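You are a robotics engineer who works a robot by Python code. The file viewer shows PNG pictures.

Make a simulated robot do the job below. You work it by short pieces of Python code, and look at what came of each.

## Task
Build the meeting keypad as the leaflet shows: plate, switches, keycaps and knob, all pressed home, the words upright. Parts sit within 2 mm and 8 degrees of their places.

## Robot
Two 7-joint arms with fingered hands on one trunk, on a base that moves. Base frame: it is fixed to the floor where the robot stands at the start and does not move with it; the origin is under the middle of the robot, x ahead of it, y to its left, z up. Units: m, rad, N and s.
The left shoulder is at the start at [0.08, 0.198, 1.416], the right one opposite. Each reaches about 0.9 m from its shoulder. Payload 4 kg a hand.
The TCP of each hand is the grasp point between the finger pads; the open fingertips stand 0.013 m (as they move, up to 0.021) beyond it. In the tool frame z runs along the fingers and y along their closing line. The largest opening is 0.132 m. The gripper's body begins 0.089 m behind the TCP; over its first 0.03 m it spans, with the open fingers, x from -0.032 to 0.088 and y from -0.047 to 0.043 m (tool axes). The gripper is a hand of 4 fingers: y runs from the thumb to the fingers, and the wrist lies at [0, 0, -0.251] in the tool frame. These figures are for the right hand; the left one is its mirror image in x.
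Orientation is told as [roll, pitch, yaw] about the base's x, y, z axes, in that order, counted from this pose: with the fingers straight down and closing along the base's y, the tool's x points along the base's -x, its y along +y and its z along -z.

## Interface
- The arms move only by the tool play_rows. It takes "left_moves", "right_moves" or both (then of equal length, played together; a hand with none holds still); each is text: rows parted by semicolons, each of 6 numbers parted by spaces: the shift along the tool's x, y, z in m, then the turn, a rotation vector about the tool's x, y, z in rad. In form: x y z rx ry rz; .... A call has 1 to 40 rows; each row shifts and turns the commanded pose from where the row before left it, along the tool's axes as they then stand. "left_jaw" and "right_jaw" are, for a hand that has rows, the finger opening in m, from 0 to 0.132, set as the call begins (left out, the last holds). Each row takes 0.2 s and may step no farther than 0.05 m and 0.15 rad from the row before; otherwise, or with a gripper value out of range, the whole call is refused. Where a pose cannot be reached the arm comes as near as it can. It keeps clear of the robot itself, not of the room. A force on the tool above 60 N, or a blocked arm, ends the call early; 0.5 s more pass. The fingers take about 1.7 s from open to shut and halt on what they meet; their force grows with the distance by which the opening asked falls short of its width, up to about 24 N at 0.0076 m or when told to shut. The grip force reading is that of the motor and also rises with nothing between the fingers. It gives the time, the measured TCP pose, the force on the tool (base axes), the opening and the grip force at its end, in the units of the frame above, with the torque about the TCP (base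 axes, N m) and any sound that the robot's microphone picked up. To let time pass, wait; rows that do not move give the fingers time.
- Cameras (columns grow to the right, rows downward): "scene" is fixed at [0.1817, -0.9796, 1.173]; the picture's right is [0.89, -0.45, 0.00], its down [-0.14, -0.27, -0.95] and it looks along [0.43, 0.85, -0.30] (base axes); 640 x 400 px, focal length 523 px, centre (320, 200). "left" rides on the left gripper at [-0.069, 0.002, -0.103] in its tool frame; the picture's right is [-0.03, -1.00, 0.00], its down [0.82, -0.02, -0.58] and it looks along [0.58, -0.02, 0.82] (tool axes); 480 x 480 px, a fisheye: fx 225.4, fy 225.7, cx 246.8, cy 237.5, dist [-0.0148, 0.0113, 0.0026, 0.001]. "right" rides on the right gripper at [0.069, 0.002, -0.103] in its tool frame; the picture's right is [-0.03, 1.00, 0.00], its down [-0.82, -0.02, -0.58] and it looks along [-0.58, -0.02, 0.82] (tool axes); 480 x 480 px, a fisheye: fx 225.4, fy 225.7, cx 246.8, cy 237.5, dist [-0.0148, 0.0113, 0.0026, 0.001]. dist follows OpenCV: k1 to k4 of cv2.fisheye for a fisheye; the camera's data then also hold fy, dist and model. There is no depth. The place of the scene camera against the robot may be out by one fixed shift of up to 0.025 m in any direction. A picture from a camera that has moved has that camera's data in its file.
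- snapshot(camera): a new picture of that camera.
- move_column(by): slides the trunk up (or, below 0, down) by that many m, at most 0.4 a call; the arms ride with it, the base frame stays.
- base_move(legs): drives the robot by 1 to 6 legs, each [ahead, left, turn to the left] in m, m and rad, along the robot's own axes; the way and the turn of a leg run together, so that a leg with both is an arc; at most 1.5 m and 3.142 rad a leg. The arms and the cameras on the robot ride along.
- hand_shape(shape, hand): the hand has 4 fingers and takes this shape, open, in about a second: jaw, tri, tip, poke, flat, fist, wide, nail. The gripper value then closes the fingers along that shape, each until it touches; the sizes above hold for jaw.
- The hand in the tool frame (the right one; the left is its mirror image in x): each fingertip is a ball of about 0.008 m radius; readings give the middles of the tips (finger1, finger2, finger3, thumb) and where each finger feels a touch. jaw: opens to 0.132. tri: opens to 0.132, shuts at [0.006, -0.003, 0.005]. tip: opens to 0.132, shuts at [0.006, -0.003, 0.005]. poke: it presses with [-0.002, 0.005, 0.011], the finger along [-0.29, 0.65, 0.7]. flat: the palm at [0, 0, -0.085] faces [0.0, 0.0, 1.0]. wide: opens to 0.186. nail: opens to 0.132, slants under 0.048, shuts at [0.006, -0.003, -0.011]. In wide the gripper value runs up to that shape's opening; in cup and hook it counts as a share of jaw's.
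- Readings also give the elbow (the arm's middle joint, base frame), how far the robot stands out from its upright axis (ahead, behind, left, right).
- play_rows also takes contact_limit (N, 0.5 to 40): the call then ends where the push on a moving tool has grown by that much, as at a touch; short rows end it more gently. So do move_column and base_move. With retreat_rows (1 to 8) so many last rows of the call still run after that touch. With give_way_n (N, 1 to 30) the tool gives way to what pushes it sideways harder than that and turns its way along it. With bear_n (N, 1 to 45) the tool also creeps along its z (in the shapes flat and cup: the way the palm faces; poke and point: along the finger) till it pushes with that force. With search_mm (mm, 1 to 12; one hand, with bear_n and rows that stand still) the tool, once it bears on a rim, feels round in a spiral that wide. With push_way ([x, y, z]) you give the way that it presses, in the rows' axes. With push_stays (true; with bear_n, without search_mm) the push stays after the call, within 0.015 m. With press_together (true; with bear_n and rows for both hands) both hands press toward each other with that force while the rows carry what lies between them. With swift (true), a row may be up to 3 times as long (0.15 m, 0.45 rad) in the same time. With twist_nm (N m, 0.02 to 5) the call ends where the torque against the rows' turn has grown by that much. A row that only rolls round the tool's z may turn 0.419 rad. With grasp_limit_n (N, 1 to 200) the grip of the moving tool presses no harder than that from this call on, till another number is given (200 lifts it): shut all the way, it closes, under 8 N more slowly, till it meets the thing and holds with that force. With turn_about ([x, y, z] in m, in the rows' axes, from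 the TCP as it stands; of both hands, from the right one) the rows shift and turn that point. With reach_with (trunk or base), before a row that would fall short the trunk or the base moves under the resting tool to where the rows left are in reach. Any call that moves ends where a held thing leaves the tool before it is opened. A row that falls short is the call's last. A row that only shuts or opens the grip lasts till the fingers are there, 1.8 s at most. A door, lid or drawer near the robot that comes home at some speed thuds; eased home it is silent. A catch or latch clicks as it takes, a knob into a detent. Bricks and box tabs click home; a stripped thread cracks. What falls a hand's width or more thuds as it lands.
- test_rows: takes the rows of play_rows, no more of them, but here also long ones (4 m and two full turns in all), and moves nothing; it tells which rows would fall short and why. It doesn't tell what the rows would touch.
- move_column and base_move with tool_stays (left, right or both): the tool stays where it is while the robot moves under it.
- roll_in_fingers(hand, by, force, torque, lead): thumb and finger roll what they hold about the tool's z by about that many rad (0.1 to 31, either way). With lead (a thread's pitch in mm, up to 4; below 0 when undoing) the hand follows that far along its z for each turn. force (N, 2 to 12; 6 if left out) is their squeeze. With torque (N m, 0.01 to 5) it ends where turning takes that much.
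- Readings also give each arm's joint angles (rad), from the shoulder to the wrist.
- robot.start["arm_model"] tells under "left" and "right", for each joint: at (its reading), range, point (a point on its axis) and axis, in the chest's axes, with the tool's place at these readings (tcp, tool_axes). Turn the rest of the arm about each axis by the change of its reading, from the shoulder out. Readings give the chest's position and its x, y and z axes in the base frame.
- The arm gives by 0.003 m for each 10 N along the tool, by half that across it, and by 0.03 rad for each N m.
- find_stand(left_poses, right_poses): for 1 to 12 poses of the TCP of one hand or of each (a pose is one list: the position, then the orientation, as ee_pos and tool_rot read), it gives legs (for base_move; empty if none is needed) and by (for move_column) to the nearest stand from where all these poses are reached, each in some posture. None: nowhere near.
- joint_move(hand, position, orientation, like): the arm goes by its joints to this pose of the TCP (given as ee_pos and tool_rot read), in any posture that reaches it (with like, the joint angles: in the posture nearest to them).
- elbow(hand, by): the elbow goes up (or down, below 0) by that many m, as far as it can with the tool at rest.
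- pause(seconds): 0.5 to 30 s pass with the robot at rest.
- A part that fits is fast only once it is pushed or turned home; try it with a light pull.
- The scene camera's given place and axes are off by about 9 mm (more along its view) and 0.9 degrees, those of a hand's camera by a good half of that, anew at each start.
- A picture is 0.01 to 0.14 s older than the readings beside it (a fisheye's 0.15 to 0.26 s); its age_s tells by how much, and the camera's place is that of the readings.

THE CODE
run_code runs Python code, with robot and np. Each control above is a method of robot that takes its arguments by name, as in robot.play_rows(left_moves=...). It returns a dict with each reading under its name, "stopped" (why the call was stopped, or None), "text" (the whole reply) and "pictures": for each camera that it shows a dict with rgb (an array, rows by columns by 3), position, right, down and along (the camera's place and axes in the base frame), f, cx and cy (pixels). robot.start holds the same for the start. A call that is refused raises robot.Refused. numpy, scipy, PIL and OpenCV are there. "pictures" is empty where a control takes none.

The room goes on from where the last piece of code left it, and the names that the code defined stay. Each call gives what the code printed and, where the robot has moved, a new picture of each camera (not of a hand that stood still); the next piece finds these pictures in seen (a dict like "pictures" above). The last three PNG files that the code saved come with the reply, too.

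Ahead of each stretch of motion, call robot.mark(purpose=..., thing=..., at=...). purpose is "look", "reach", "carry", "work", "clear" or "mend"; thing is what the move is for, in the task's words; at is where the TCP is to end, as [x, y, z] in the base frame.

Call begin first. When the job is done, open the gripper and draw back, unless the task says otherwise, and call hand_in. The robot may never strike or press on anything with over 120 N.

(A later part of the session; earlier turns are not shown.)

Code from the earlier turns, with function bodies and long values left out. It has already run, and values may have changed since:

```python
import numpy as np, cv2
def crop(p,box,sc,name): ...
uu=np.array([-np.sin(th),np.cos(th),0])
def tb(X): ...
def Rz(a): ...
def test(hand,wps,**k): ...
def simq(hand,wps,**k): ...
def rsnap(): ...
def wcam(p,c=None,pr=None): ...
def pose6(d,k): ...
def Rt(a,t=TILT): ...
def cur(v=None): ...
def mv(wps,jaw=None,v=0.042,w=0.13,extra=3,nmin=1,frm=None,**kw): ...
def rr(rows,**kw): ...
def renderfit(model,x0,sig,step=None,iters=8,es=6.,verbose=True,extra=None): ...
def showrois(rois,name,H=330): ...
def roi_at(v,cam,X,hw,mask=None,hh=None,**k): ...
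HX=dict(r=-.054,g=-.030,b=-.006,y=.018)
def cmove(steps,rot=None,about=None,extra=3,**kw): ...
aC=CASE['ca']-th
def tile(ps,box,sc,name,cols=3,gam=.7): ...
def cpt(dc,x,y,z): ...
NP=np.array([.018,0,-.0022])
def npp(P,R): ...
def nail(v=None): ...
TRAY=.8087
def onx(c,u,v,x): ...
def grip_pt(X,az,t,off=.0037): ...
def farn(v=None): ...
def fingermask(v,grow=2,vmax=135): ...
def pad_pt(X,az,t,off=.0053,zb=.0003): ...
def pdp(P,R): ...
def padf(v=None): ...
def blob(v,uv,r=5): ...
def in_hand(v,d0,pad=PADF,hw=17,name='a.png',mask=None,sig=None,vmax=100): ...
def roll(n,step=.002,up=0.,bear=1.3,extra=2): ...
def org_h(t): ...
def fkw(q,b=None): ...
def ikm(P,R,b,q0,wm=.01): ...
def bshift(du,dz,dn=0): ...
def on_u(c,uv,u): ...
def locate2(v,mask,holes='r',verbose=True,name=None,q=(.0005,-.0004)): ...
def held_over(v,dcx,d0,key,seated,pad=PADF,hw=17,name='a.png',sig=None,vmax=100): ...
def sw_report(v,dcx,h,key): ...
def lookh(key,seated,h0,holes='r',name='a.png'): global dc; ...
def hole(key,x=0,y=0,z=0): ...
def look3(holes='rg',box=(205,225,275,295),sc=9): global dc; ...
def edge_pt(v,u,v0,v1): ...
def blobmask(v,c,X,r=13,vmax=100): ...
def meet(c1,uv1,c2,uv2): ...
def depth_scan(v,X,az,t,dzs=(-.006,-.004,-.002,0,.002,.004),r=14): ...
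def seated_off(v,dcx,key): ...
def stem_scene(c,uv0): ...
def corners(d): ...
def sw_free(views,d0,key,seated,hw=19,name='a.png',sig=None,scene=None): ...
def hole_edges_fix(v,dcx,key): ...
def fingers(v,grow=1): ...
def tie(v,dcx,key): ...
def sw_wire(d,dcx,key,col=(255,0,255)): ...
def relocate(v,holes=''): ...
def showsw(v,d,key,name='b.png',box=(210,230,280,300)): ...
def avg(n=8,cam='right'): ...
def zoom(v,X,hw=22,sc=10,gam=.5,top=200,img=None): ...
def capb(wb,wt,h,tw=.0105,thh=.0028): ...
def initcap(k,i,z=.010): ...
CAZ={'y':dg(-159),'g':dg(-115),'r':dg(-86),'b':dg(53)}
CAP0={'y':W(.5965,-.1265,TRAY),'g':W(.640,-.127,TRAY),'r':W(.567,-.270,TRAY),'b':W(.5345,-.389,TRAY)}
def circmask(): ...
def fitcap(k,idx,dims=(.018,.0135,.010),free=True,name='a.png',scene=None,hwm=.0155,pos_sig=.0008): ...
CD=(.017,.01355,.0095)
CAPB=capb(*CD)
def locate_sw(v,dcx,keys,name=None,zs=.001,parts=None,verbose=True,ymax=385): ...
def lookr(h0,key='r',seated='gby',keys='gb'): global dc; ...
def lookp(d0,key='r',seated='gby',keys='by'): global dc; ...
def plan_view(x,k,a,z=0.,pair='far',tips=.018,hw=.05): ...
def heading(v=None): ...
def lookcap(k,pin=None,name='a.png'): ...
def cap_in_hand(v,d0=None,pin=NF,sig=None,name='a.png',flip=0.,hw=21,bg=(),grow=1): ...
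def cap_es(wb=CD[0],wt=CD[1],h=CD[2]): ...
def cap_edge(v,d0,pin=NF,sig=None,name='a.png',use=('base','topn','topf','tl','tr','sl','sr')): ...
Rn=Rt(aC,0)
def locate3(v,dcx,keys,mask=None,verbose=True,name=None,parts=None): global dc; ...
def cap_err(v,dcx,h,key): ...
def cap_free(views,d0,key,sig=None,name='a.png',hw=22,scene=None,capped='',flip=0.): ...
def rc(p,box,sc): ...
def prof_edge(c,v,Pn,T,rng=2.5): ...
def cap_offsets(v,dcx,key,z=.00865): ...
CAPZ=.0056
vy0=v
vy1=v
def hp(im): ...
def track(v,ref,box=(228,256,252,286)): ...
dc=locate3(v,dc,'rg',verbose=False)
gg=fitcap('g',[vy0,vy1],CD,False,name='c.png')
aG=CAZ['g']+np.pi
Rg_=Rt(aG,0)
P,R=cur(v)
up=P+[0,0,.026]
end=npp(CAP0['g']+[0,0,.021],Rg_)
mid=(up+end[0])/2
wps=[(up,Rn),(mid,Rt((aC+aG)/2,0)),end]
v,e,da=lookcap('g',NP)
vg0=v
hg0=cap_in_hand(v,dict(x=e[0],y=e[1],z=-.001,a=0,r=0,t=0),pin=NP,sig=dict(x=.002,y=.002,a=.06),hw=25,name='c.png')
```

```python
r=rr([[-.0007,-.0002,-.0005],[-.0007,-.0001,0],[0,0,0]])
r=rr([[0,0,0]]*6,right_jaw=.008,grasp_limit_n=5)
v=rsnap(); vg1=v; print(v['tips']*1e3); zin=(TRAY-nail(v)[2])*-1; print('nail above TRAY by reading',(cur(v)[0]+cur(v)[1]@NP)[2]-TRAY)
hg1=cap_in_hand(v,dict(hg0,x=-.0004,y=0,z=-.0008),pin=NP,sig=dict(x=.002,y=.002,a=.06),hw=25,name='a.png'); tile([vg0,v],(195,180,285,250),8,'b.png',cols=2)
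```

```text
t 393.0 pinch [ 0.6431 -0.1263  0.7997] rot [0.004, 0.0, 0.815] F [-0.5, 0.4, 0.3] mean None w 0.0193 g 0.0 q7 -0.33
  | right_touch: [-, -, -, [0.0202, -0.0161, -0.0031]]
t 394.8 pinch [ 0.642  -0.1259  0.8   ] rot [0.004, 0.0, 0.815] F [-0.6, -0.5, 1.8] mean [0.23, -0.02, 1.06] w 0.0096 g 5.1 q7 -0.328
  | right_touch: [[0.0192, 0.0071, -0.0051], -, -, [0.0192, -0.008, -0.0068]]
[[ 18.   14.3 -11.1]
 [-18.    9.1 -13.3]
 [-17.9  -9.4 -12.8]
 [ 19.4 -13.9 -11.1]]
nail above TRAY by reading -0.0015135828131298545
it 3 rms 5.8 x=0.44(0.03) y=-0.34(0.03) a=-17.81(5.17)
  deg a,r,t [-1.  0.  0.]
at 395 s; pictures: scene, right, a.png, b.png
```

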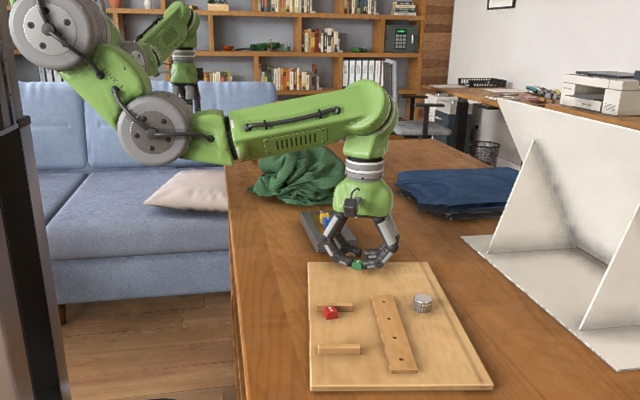

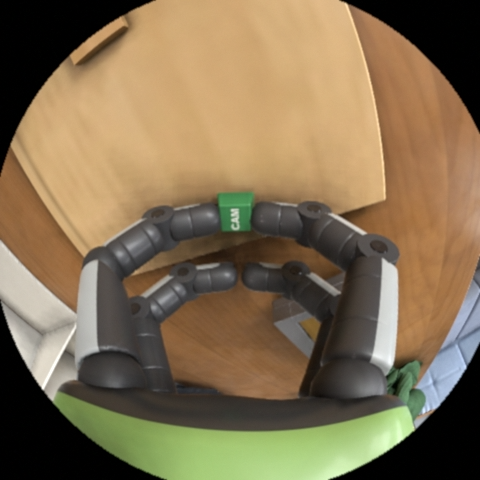

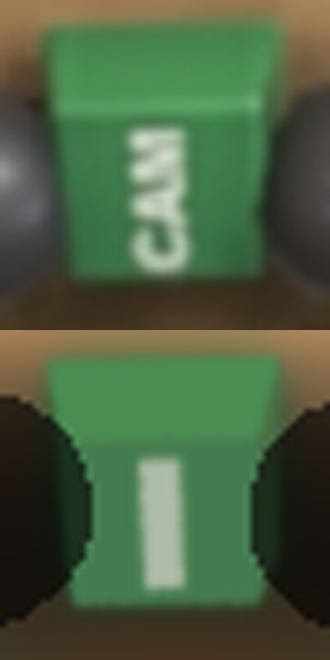

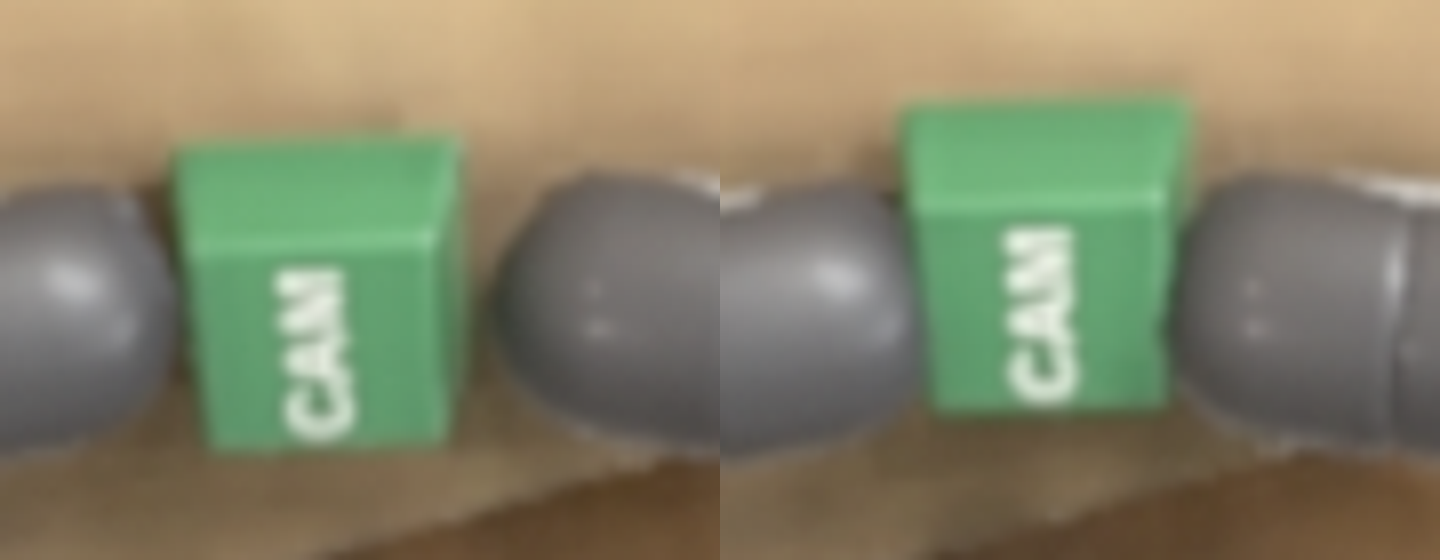

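```python
import time
P,R=cur(); print(P,heading())
Rg=Rt(aC-np.pi,0); Ph=npp(cpt(dc,HX['g']+.0003,-.0001,.0185),Rg); print(Ph)
```

```text
[ 0.5948 -0.2849  0.805 ] 1.094840414381306
(array([ 0.5962, -0.1842,  0.8396]), array([[ 0.2442,  0.9697,  0.    ],
       [ 0.9697, -0.2442,  0.    ],
       [ 0.    ,  0.    , -1.    ]]))
at 395 s; pictures: none, as the robot has not moved
```

```python
P,R=cur(); Pe=Ph[0]
def mixp(f,z): X=P+(Pe-P)*f; X[2]=z; return X
wpsG=[(P+[0,0,.012],R),(mixp(.05,.838),Rt(np.radians(52),0)),(mixp(.3,.856),Rt(np.radians(10),0)),(mixp(.8,.858),Rt(np.radians(-50),0)),(mixp(1,.850),Rt(np.radians(-84),0)),Ph]
r=test('right',wpsG,v=.02,w=.14)
try: print(simq('right',wpsG,v=.02,w=.14))
except Exception as e: print(e)
```

```text
21 every row is in reach
right fingertips at the last pose, as now bent (base frame): [[0.614, -0.17, 0.85], [0.6, -0.203, 0.852], [0.583, -0.199, 0.852], [0.587, -0.162, 0.85]]
[ 0.65  -0.107  0.832] [ 0.04  0.09  0.44  1.29  2.29  2.31 -0.28] 0.0 elb [ 0.35 -0.1   1.04] wr [ 0.65 -0.11  1.08]
[ 0.647 -0.099  0.846] [ 0.03  0.09  0.45  1.33  2.24  2.39 -0.04] 0.0 elb [ 0.35 -0.1   1.04] wr [ 0.65 -0.1   1.1 ]
[ 0.645 -0.09   0.853] [0.   0.09 0.44 1.37 2.2  2.44 0.22] 0.0 elb [ 0.34 -0.09  1.04] wr [ 0.64 -0.09  1.1 ]
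[ 0.642 -0.079  0.856] [-0.02  0.1   0.41  1.4   2.18  2.48  0.5 ] 0.0 elb [ 0.34 -0.09  1.04] wr [ 0.64 -0.08  1.11]
[ 0.639 -0.067  0.857] [-0.05  0.11  0.38  1.44  2.16  2.5   0.79] 0.0 elb [ 0.34 -0.09  1.04] wr [ 0.64 -0.07  1.11]
[ 0.635 -0.053  0.858] [-0.08  0.11  0.35  1.48  2.14  2.52  1.08] 0.0 elb [ 0.34 -0.08  1.03] wr [ 0.63 -0.05  1.11]
[ 0.631 -0.039  0.858] [-0.12  0.13  0.31  1.51  2.12  2.54  1.38] 0.0 elb [ 0.34 -0.08  1.03] wr [ 0.63 -0.04  1.11]
[ 0.628 -0.028  0.858] [-0.14  0.14  0.27  1.54  2.11  2.56  1.68] 0.0 elb [ 0.34 -0.07  1.03] wr [ 0.63 -0.03  1.11]
[ 0.625 -0.017  0.855] [-0.17  0.16  0.23  1.57  2.12  2.55  1.98] 0.0 elb [ 0.33 -0.07  1.03] wr [ 0.62 -0.02  1.11]
[ 0.624 -0.013  0.847] [-0.18  0.17  0.18  1.58  2.15  2.51  2.27] 0.0 elb [ 0.33 -0.07  1.02] wr [ 0.62 -0.01  1.1 ]
[ 0.624 -0.013  0.84 ] [-0.18  0.18  0.16  1.58  2.18  2.47  2.34] 0.0 elb [ 0.33 -0.07  1.02] wr [ 0.62 -0.01  1.09]
None
at 395 s; pictures: scene
```

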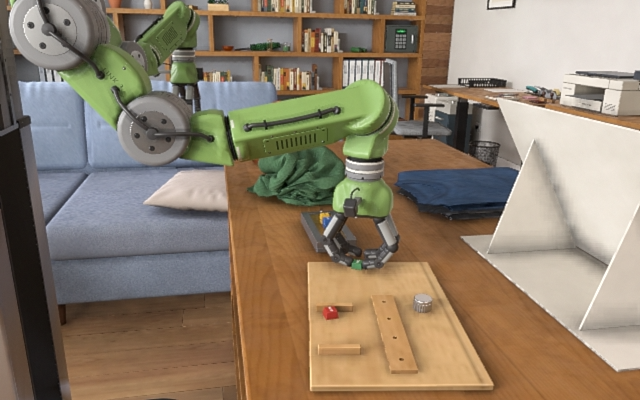

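```python
robot.mark(purpose='carry',thing='green keycap',at=[float(x) for x in Ph[0]])
wpsG=[(P+[0,0,.004],R)]+wpsG
r=mv(wpsG,v=.018,w=.14,extra=3)
vg2=rsnap(); print(track(vg2,vg1,(231,210,242,232)))
crop(vg2,(150,100,350,380),4,'a.png')
```

```text
t 400.3 pinch [0.6237 0.0041 0.8344] rot [0.001, -0.004, -1.816] F [-0.2, 0.0, 0.4] mean [0.36, 0.02, -0.21] w 0.0098 g 4.9 q7 2.34
  | right_touch: [[0.019, 0.008, -0.0057], -, -, [0.019, -0.0092, -0.0077]]
(array([-0.375, -0.375]), 0.94)
at 400 s; pictures: scene, right, a.png
```

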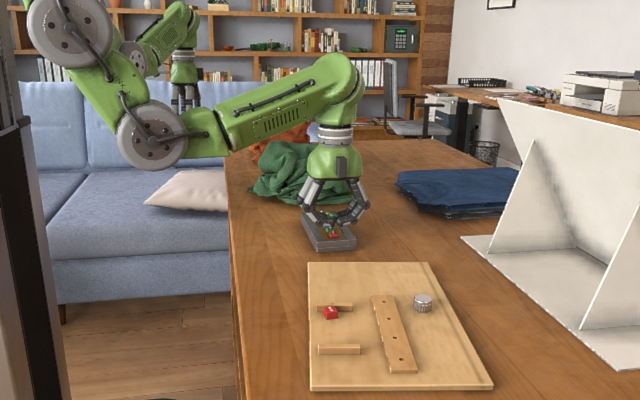

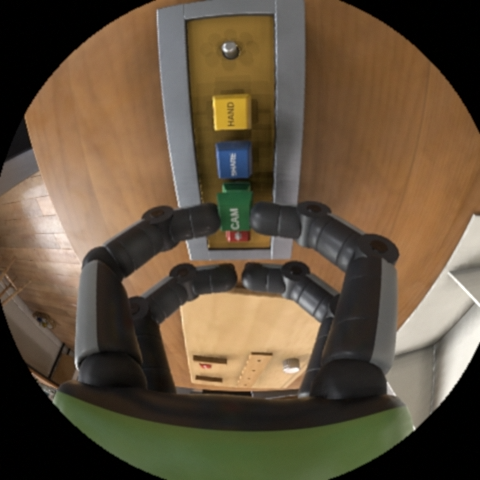

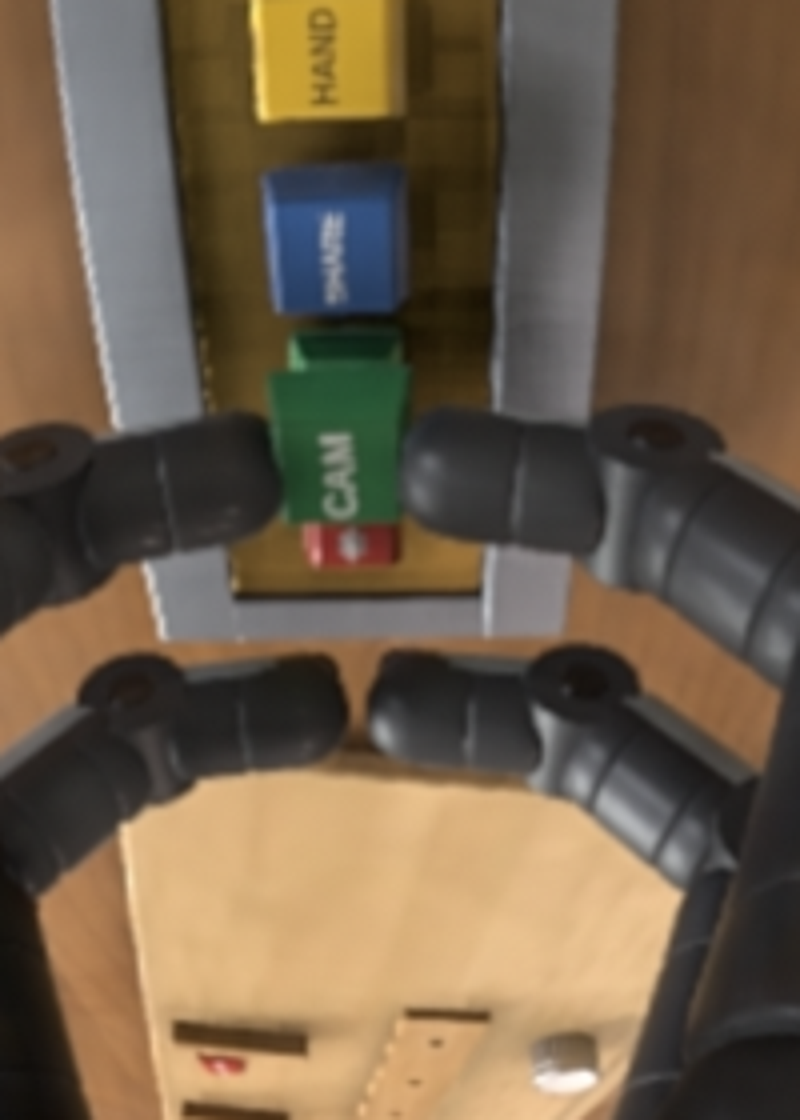

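```python
def locate_caps(v,dcx,keys,name='b.png',zfree=False,verbose=True):
    d=locate3(v,dcx,'',verbose=verbose); d['qx'],d['qy']=dcx['qx'],dcx['qy']
    c=wcam(v,None,cur(v)); p,Rq=pose6(d,'c'); offs=[]; rois=[]
    for k in keys:
        o=p+Rq@[HX[k],0,CAPZ]; hw=int(.0125*225/np.linalg.norm(o-c['position'])); roi=roi_at(v,c,o+[0,0,.005],hw+2,fingers(v,2),blur=.62,hh=hw)
        sg=dict(x=.002,y=.002,a=.03); 
        if zfree: sg['z']=.002
        q=renderfit(lambda e:[(roi,c,[(CAPB,o+Rq@[e['x'],e['y'],e['z']],Rq@Rz(e['a']))])],dict(x=0,y=0,z=0,a=0),sg,iters=10,verbose=verbose); offs.append([q['x'],q['y']]); rois.append(roi)
    showrois(rois,name)
    return d,np.array(offs)
d2,offs=locate_caps(vg2,dc,'by'); print(d2,offs*1e3)
hg2=cap_in_hand(vg2,dict(hg1,x=.00075,z=-.0013),NP,dict(x=.002,y=.002,a=.06,r=.01,t=.01),hw=22)
cap_err(vg2,d2,hg2,'g')
```

```text
n 81 of 81 rms px 0.12 cx=606.53(0.04) cy=-140.24(0.07) cz=822.84(0.08) ca=1319.34(0.70) cr=-0.35(1.99) cp=0.09(1.84)
it 1 rms 4.4 x=0.11(0.04) y=-0.09(0.02) a=-3.68(4.14)
it 1 rms 3.5 x=0.22(0.04) y=0.07(0.02) a=-3.72(3.26)
{'cx': np.float64(0.6065323453550397), 'cy': np.float64(-0.14023980264412925), 'cz': np.float64(0.822841441521461), 'ca': np.float64(1.319342662874847), 'cr': np.float64(-0.00035307992522980874), 'cp': np.float64(9.48671398563076e-05), 'qx': np.float64(0.00024131777783849235), 'qy': np.float64(-0.00013593084802236021)} [[ 0.1072 -0.0881]
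 [ 0.2195  0.0686]]
it 3 rms 5.4 x=0.85(0.06) y=-0.58(0.07) a=-10.19(6.72) r=-6.17(6.63) t=-6.43(7.63)
  deg a,r,t [-0.6 -0.4 -0.4]
cap base from stem axis mm [ 2.3537 -0.4611 20.0083] yaw 179.8 tilt [ 0.6 -0.2]
at 400 s; pictures: b.png, a.png
```

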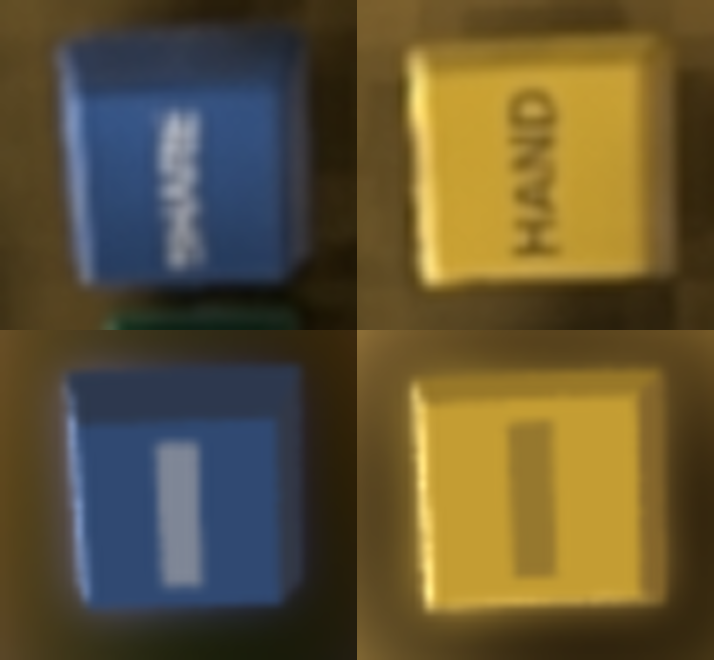

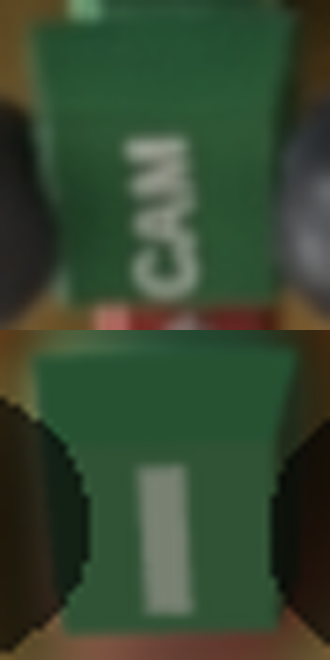

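```python
robot.mark(purpose='carry',thing='green keycap',at=[float(x) for x in cur()[0]+[0,0,-.008]])
r=cmove([[-.0011,.0002,-.003],[-.0009,.0002,-.003],[-.0002,.00005,-.0015]],extra=3)
vg3=rsnap(); print(track(vg3,vg2,(231,210,242,232)))
d3,offs=locate_caps(vg3,d2,'by',verbose=False); print(d3,offs*1e3)
cap_err(vg3,d3,hg2,'g'); crop(vg3,(190,130,290,270),8,'a.png')
```

```text
t 402.0 pinch [0.6226 0.0029 0.8279] rot [0.001, -0.004, -1.816] F [-1.1, 0.3, -0.6] mean [0.06, -0.2, 0.09] w 0.0098 g 5.2 q7 2.365
  | right_touch: [[0.0192, 0.0081, -0.0056], -, -, [0.019, -0.0093, -0.0075]]
(array([0., 0.]), 0.99)
{'cx': np.float64(0.6063849883516087), 'cy': np.float64(-0.13967030555228513), 'cz': np.float64(0.8236612973469601), 'ca': np.float64(1.3196850800394466), 'cr': np.float64(-0.00037445268612970736), 'cp': np.float64(-0.0012195151250188614), 'qx': np.float64(0.00024131777783849235), 'qy': np.float64(-0.00013593084802236021)} [[ 0.237  -0.0198]
 [ 0.2993  0.0813]]
cap base from stem axis mm [ 0.6286  0.3274 12.8092] yaw 179.8 tilt [ 0.7 -0.3]
at 402 s; pictures: scene, right, b.png, a.png
```

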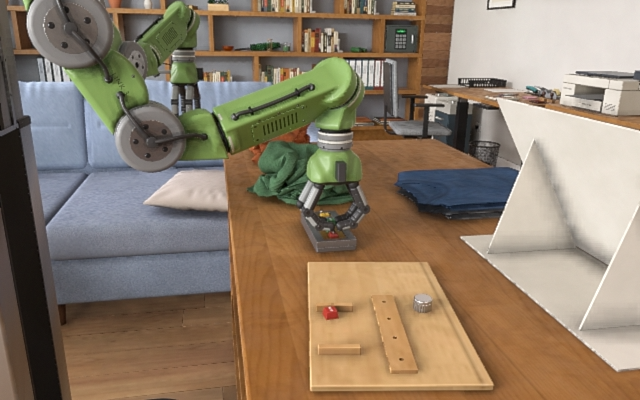

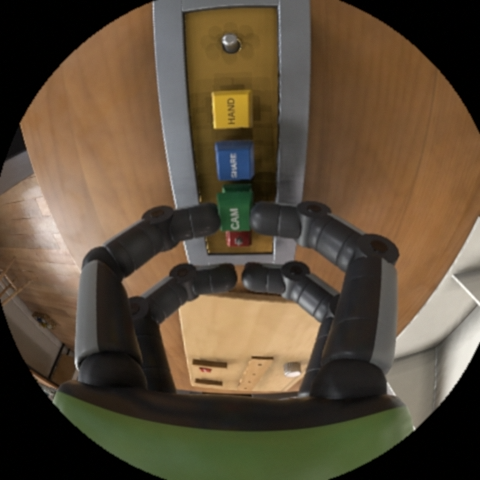

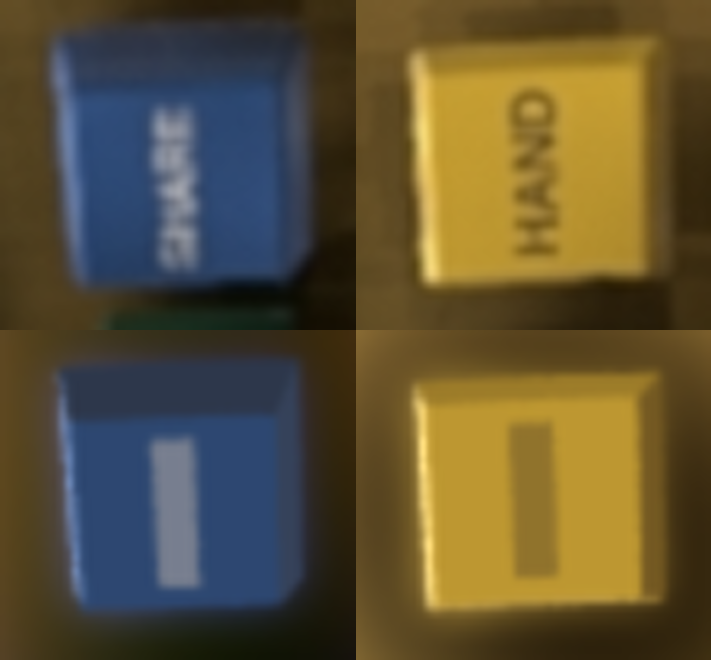

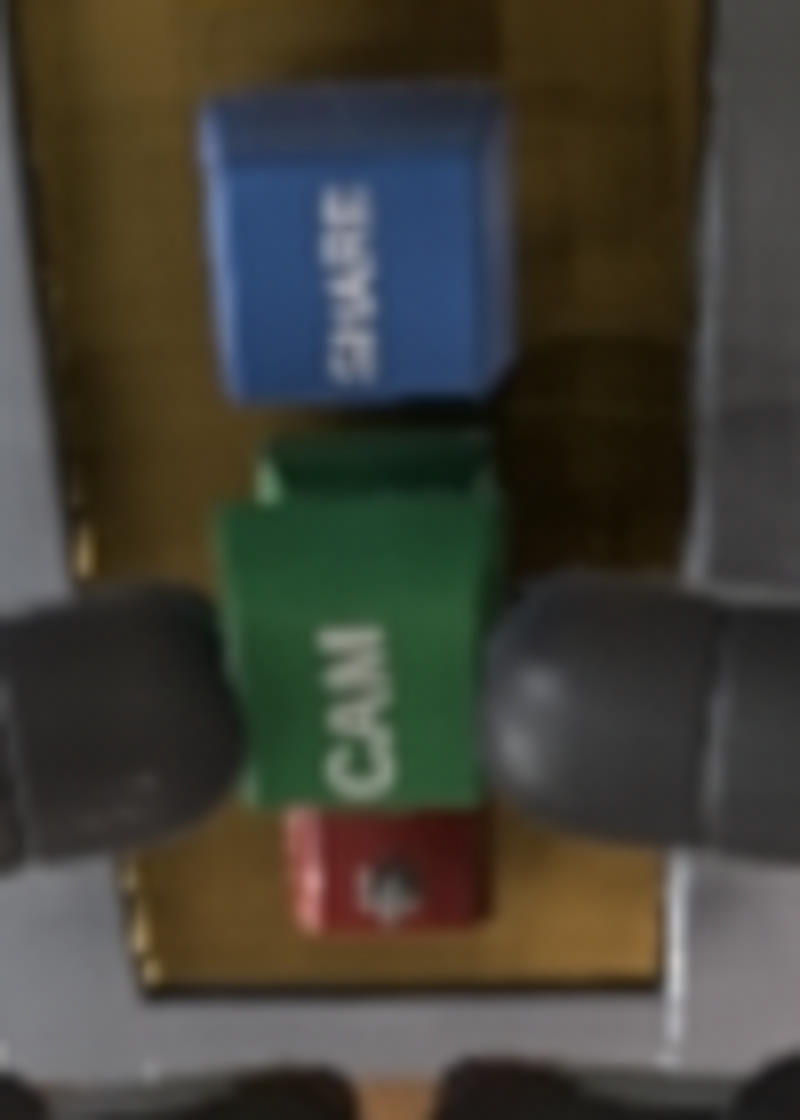

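```python
robot.mark(purpose='carry',thing='green keycap',at=[float(x) for x in cur()[0]+[0,0,-.0075]])
r=cmove([[-.0004,-.00005,-.0012],[-.0001,0,-.0012]]+[[0,0,-.001]]*7,extra=3,contact_limit=3)
time.sleep(.3)
vg4=rsnap(); print(track(vg4,vg2,(231,210,242,232)))
d4,offs=locate_caps(vg4,d3,'by',verbose=False); print(d4,offs*1e3)
cap_err(vg4,d4,hg2,'g'); crop(vg4,(190,130,290,270),8,'a.png')
```

```text
t 404.1 pinch [0.6227 0.0021 0.821 ] rot [0.001, -0.004, -1.816] F [1.8, 0.3, -0.7] mean None w 0.0099 g 5.1 q7 2.389
  | right_touch: [[0.0204, 0.0074, -0.0058], -, -, [0.019, -0.0081, -0.0085]]
  | heard: snap
  | stopped in row 8 (right hand): the force on the tool changed by as much as was asked; the commanded pose now lies on the row's line, as far along as the tool got
(array([0.25 , 0.125]), 0.95)
{'cx': np.float64(0.6062751089162041), 'cy': np.float64(-0.1396465238870026), 'cz': np.float64(0.8233391101743255), 'ca': np.float64(1.3212439671907312), 'cr': np.float64(-1.4463831912695769e-06), 'cp': np.float64(0.002307137889129016), 'qx': np.float64(0.00024131777783849235), 'qy': np.float64(-0.00013593084802236021)} [[-0.0499  0.0308]
 [-0.1833  0.1339]]
cap base from stem axis mm [-0.2002  0.1843  6.1214] yaw 179.7 tilt [ 0.5 -0.3]
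at 404 s; pictures: scene, right, b.png, a.png
```

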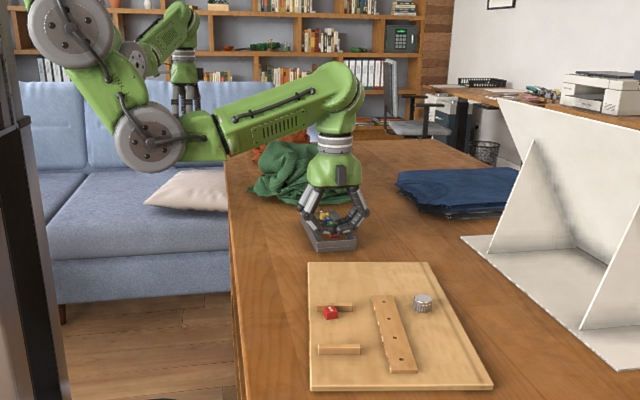

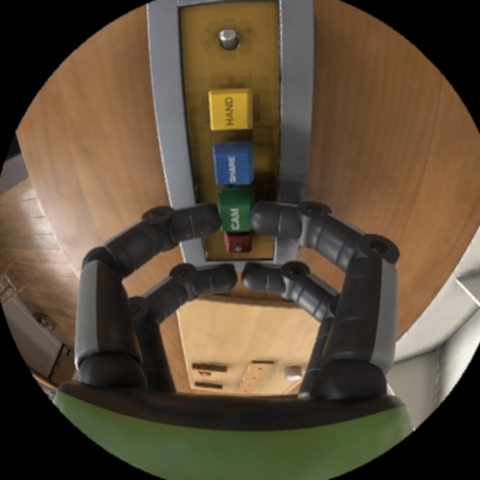

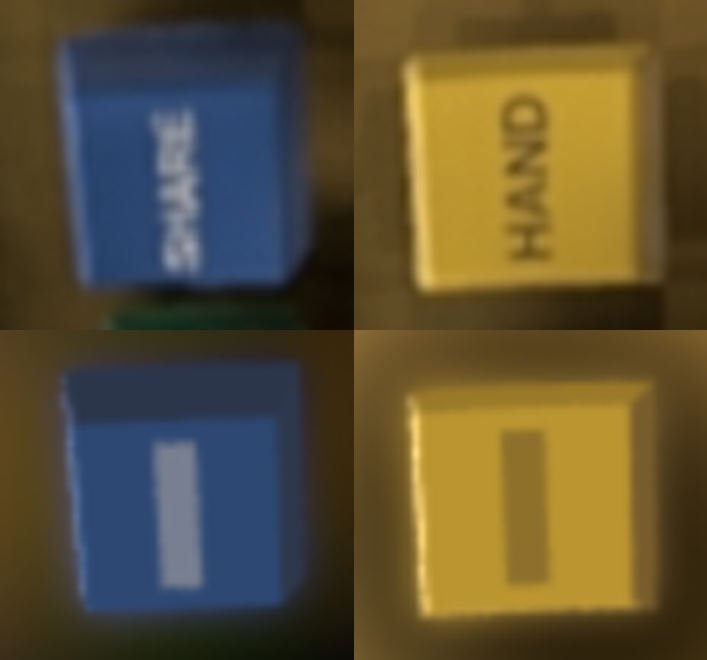

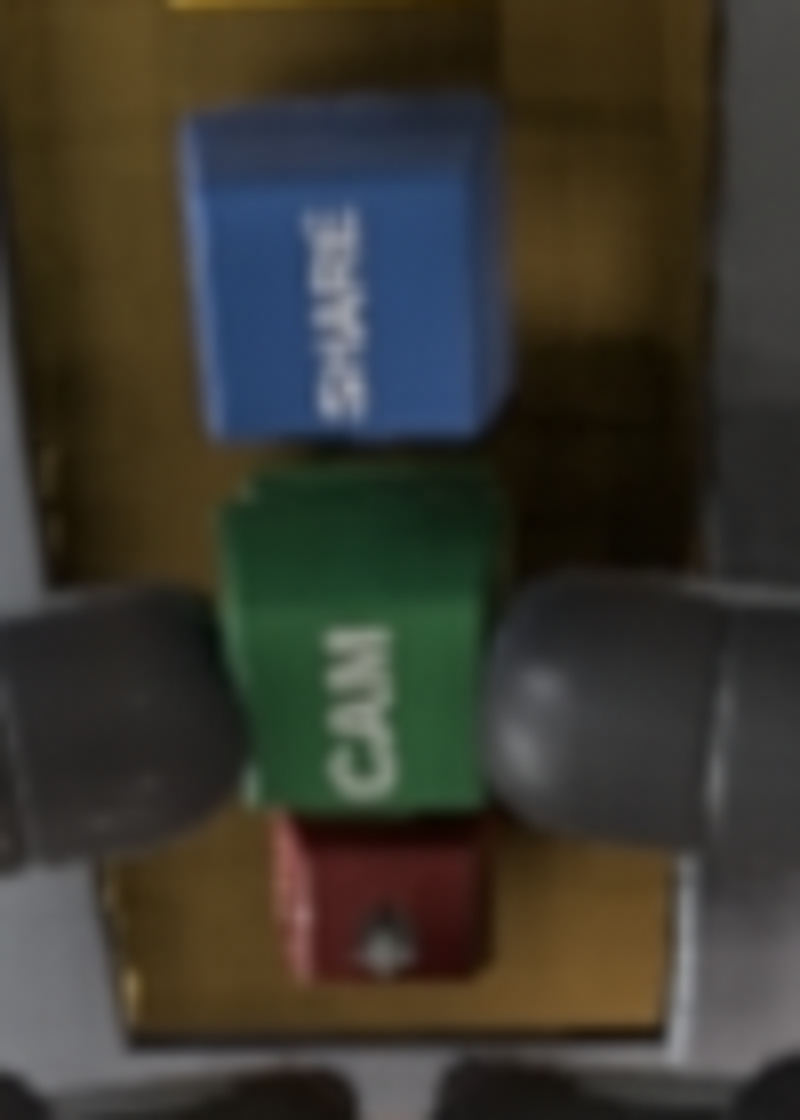

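```python
robot.mark(purpose='work',thing='green keycap',at=[float(x) for x in cur()[0]+[0,0,-.001]])
r=rr([[0,0,0]]*6,bear_n=9,grasp_limit_n=7,right_jaw=.008)
vg5=rsnap(); print(track(vg5,vg2,(231,210,242,232)))
d5,offs=locate_caps(vg5,d4,'by',verbose=False); print(offs*1e3)
cap_err(vg5,d5,hg2,'g')
q=cap_free([(vg5,d5)],dict(x=0,y=0,z=.0055,a=0,r=0,t=0),'g',sig=dict(x=.0003,y=.001,z=.002,a=.05,r=.02,t=.02),capped='b',name='a.png')
```

```text
t 405.8 pinch [0.6237 0.0024 0.8181] rot [0.009, 0.002, -1.814] F [-0.1, -2.3, 10.0] mean [0.02, -1.04, 7.35] w 0.0103 g 6.6 q7 2.409
  | right_touch: [[0.0196, 0.0079, -0.0056], -, -, [0.0189, -0.0088, -0.0117]]
(array([-1.125,  3.5  ]), 0.94)
[[-0.3556  0.1001]
 [-0.1463  0.1623]]
cap base from stem axis mm [ 0.0223 -0.6854  3.4505] yaw 179.8 tilt [0.2 0.1]
it 3 rms 5.4 x=0.05(0.13) y=0.08(0.10) z=7.65(0.19) a=2.27(7.22) r=37.56(10.75) t=52.39(9.41)
deg a,r,t [0.1 2.2 3. ]
at 406 s; pictures: scene, b.png, a.png
```

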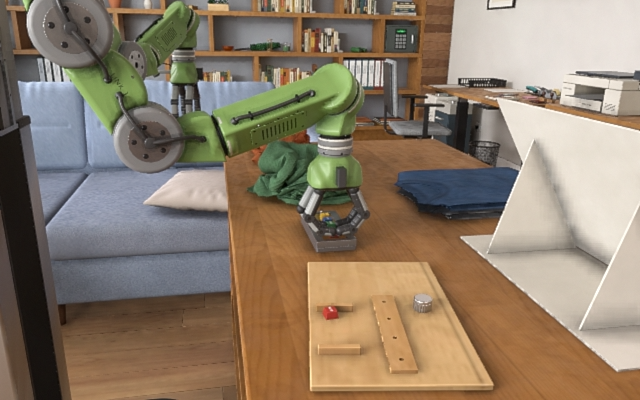

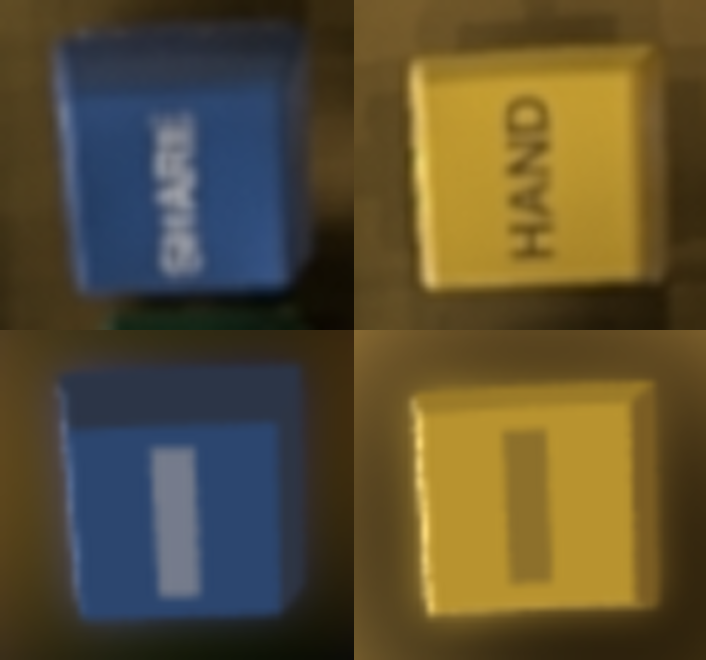

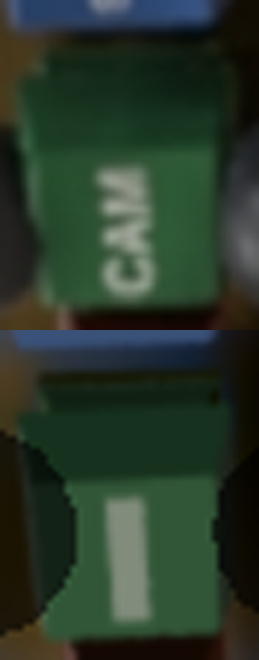

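```python
robot.mark(purpose='work',thing='green keycap',at=[float(x) for x in cur()[0]+[0,0,.004]])
r=rr([[0,0,-.002],[0,0,-.002],[0,0,-.0015],[0,0,-.001]]+[[0,0,0]]*3)
vg6=rsnap(); print(track(vg6,vg2,(231,210,242,232)))
d6,offs=locate_caps(vg6,d5,'by',verbose=False); print(offs*1e3)
cap_err(vg6,d6,hg2,'g')
q=cap_free([(vg6,d6)],dict(x=0,y=0,z=.0055,a=0,r=0,t=0),'g',sig=dict(x=.0002,y=.001,z=.002,a=.05,r=.005,t=.005),capped='b',name='a.png')
```

```text
t 407.7 pinch [0.6218 0.0016 0.8205] rot [-0.002, -0.001, -1.815] F [2.1, -1.6, -1.0] mean [2.2, -1.17, 0.14] w 0.0095 g 4.8 q7 2.386
  | right_touch: [[0.0191, 0.0088, -0.0058], -, -, [0.0193, -0.0072, -0.0083]]
(array([1.5 , 0.75]), 0.93)
[[-1.0532  0.0511]
 [-0.7949  0.2199]]
cap base from stem axis mm [-0.6877  0.7633  5.9229] yaw 179.7 tilt [ 0.4 -0.4]
it 6 rms 5.6 x=0.19(0.11) y=-0.21(0.04) z=8.59(0.16) a=-0.78(6.23) r=2.08(1.11) t=6.98(1.17)
deg a,r,t [-0.   0.1  0.4]
at 408 s; pictures: scene, b.png, a.png
```

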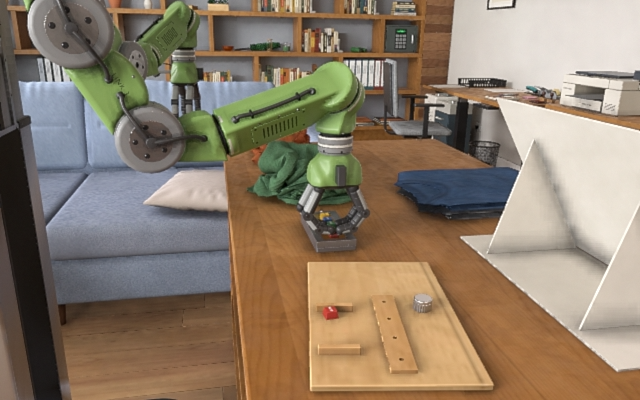

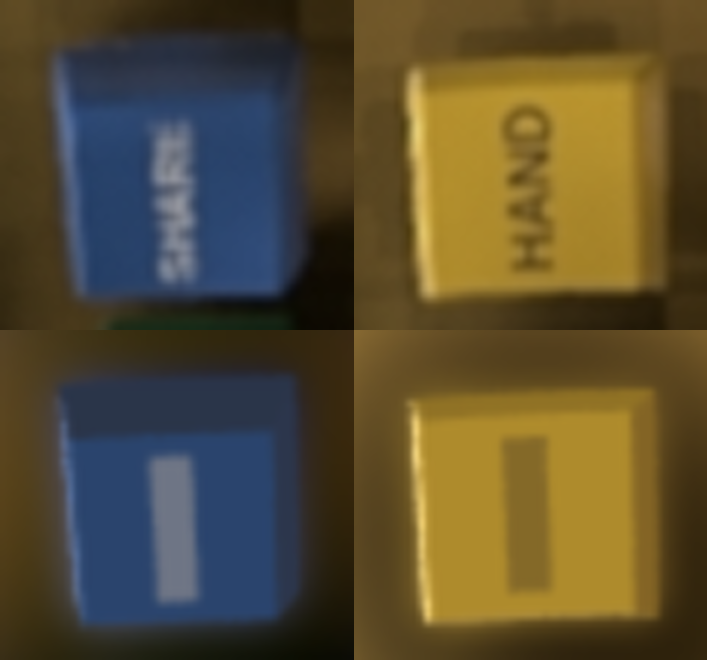

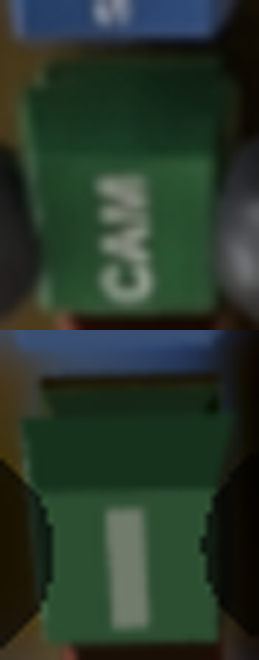

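```python
r=rr([[0,0,-.001],[0,0,-.001]]+[[0,0,0]]*3)
vg7=rsnap(); print(track(vg7,vg2,(231,210,242,232)), 'blue',track(vg7,vg6,(218,146,250,178)))
d7,offs=locate_caps(vg7,d6,'by',verbose=False); print(offs*1e3)
cap_err(vg7,d7,hg2,'g')
tile([vg4,vg6,vg7],(205,135,270,260),6,'a.png')
```

```text
t 409.2 pinch [0.622  0.0019 0.8216] rot [-0.002, -0.001, -1.815] F [0.7, -0.5, -1.4] mean [1.32, -1.04, -1.87] w 0.0094 g 4.4 q7 2.381
  | right_touch: [[0.0184, 0.0074, -0.0058], -, -, [0.0189, -0.0075, -0.0103]]
(array([ 1.5, -0.5]), 0.94) blue (array([ 0.125, -0.5  ]), 0.93)
[[-0.9419  0.0755]
 [-0.6153  0.171 ]]
cap base from stem axis mm [-0.3191  0.7298  7.3851] yaw 179.7 tilt [ 0.5 -0.4]
at 409 s; pictures: scene, b.png, a.png
```

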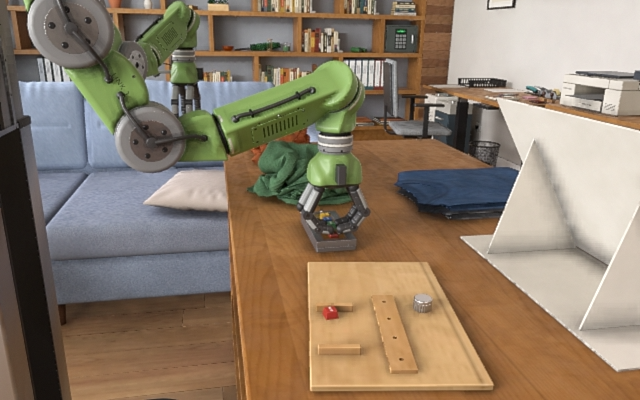

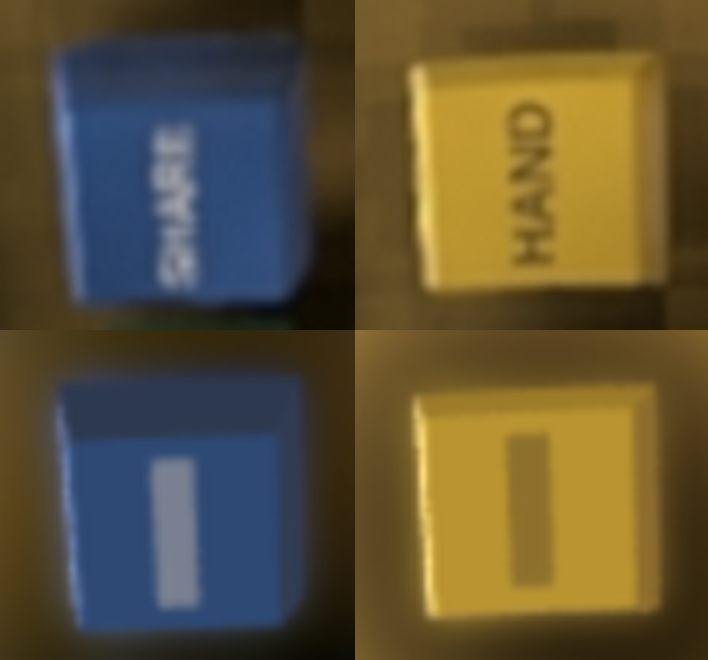

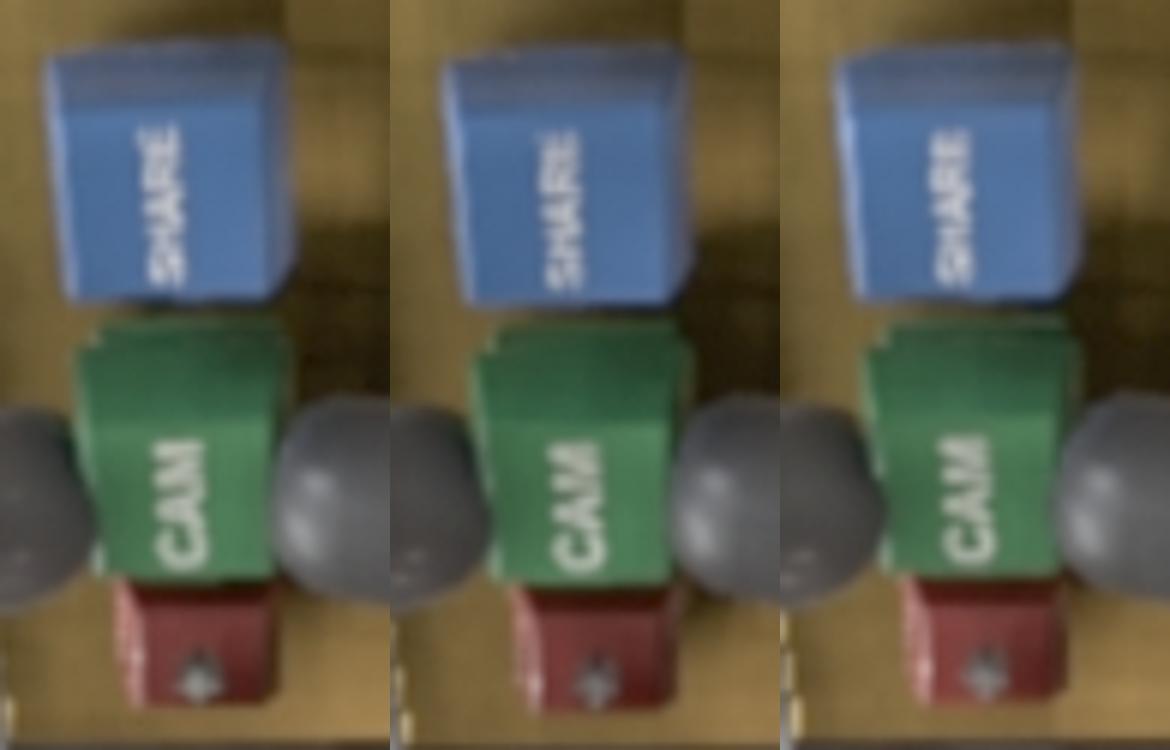

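```python
print(tb(CAP0['r']),np.degrees(CAZ['r']))
aR=CAZ['r']+np.pi; Rr_=Rt(aR,0); Phr=npp(CAP0['r']+[0,0,.021]-.002*uu,Rr_)
P,R=cur(); Pe=Phr[0]
def mixp(f,z): X=P+(Pe-P)*f; X[2]=z; return X
wpsR=[(mixp(0,.846),R),(mixp(.06,.858),Rt(np.radians(-70),0)),(mixp(.45,.866),Rt(np.radians(0),0)),(mixp(.88,.856),Rt(np.radians(70),0)),(mixp(.99,.84),Rt(aR-.05,0)),Phr]
r=test('right',wpsR,v=.03,w=.145); simq('right',wpsR,v=.03,w=.145)
from PIL import Image
ims=[]
for x in (vg1,):
    ims.append(plan_view(x,'r',aR,z=0.,pair='near'))
Image.fromarray(np.hstack(ims)).save('a.png')
crop(vg1,(0,0,480,480),2,'b.png')
```

```text
[ 0.5677 -0.2686  0.8087] -82.66141234095183
25 every row is in reach
right fingertips at the last pose, as now bent (base frame): [[0.458, -0.414, 0.838], [0.467, -0.379, 0.841], [0.487, -0.382, 0.842], [0.485, -0.419, 0.84]]
[ 0.622 -0.019  0.853] [-0.17  0.16  0.21  1.58  2.13  2.54  2.16] 0.0 elb [ 0.33 -0.07  1.03] wr [ 0.62 -0.02  1.1 ]
[ 0.618 -0.035  0.859] [-0.13  0.1   0.29  1.57  2.1   2.58  1.81] 0.0 elb [ 0.33 -0.08  1.03] wr [ 0.62 -0.03  1.11]
[ 0.614 -0.054  0.862] [-0.09  0.05  0.36  1.56  2.09  2.59  1.47] 0.0 elb [ 0.32 -0.08  1.03] wr [ 0.61 -0.05  1.11]
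[ 0.608 -0.076  0.864] [-0.03 -0.01  0.44  1.54  2.08  2.59  1.13] 0.0 elb [ 0.31 -0.09  1.03] wr [ 0.61 -0.08  1.12]
[ 0.603 -0.099  0.866] [ 0.02 -0.06  0.52  1.52  2.09  2.59  0.8 ] 0.0 elb [ 0.31 -0.1   1.03] wr [ 0.6  -0.1   1.12]
[ 0.597 -0.122  0.866] [ 0.08 -0.11  0.58  1.49  2.11  2.57  0.47] 0.0 elb [ 0.3  -0.1   1.03] wr [ 0.6  -0.12  1.12]
[ 0.591 -0.146  0.865] [ 0.15 -0.15  0.65  1.45  2.13  2.54  0.14] 0.0 elb [ 0.3  -0.11  1.04] wr [ 0.59 -0.15  1.12]
[ 0.585 -0.171  0.864] [ 0.22 -0.19  0.7   1.42  2.15  2.5  -0.18] 0.0 elb [ 0.29 -0.11  1.04] wr [ 0.59 -0.17  1.12]
[ 0.579 -0.195  0.861] [ 0.28 -0.21  0.75  1.38  2.19  2.46 -0.5 ] 0.0 elb [ 0.29 -0.12  1.04] wr [ 0.58 -0.2   1.11]
[ 0.574 -0.218  0.857] [ 0.34 -0.23  0.78  1.33  2.22  2.42 -0.81] 0.0 elb [ 0.29 -0.12  1.05] wr [ 0.57 -0.22  1.11]
[ 0.569 -0.237  0.852] [ 0.39 -0.24  0.81  1.29  2.25  2.37 -1.11] 0.0 elb [ 0.29 -0.13  1.05] wr [ 0.57 -0.24  1.1 ]
[ 0.566 -0.251  0.838] [ 0.43 -0.23  0.8   1.25  2.31  2.29 -1.34] 0.0 elb [ 0.29 -0.13  1.05] wr [ 0.57 -0.25  1.09]
[ 0.565 -0.253  0.828] [ 0.43 -0.23  0.77  1.24  2.34  2.25 -1.36] 0.0 elb [ 0.29 -0.13  1.05] wr [ 0.57 -0.25  1.08]
at 409 s; pictures: scene, a.png, b.png
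```

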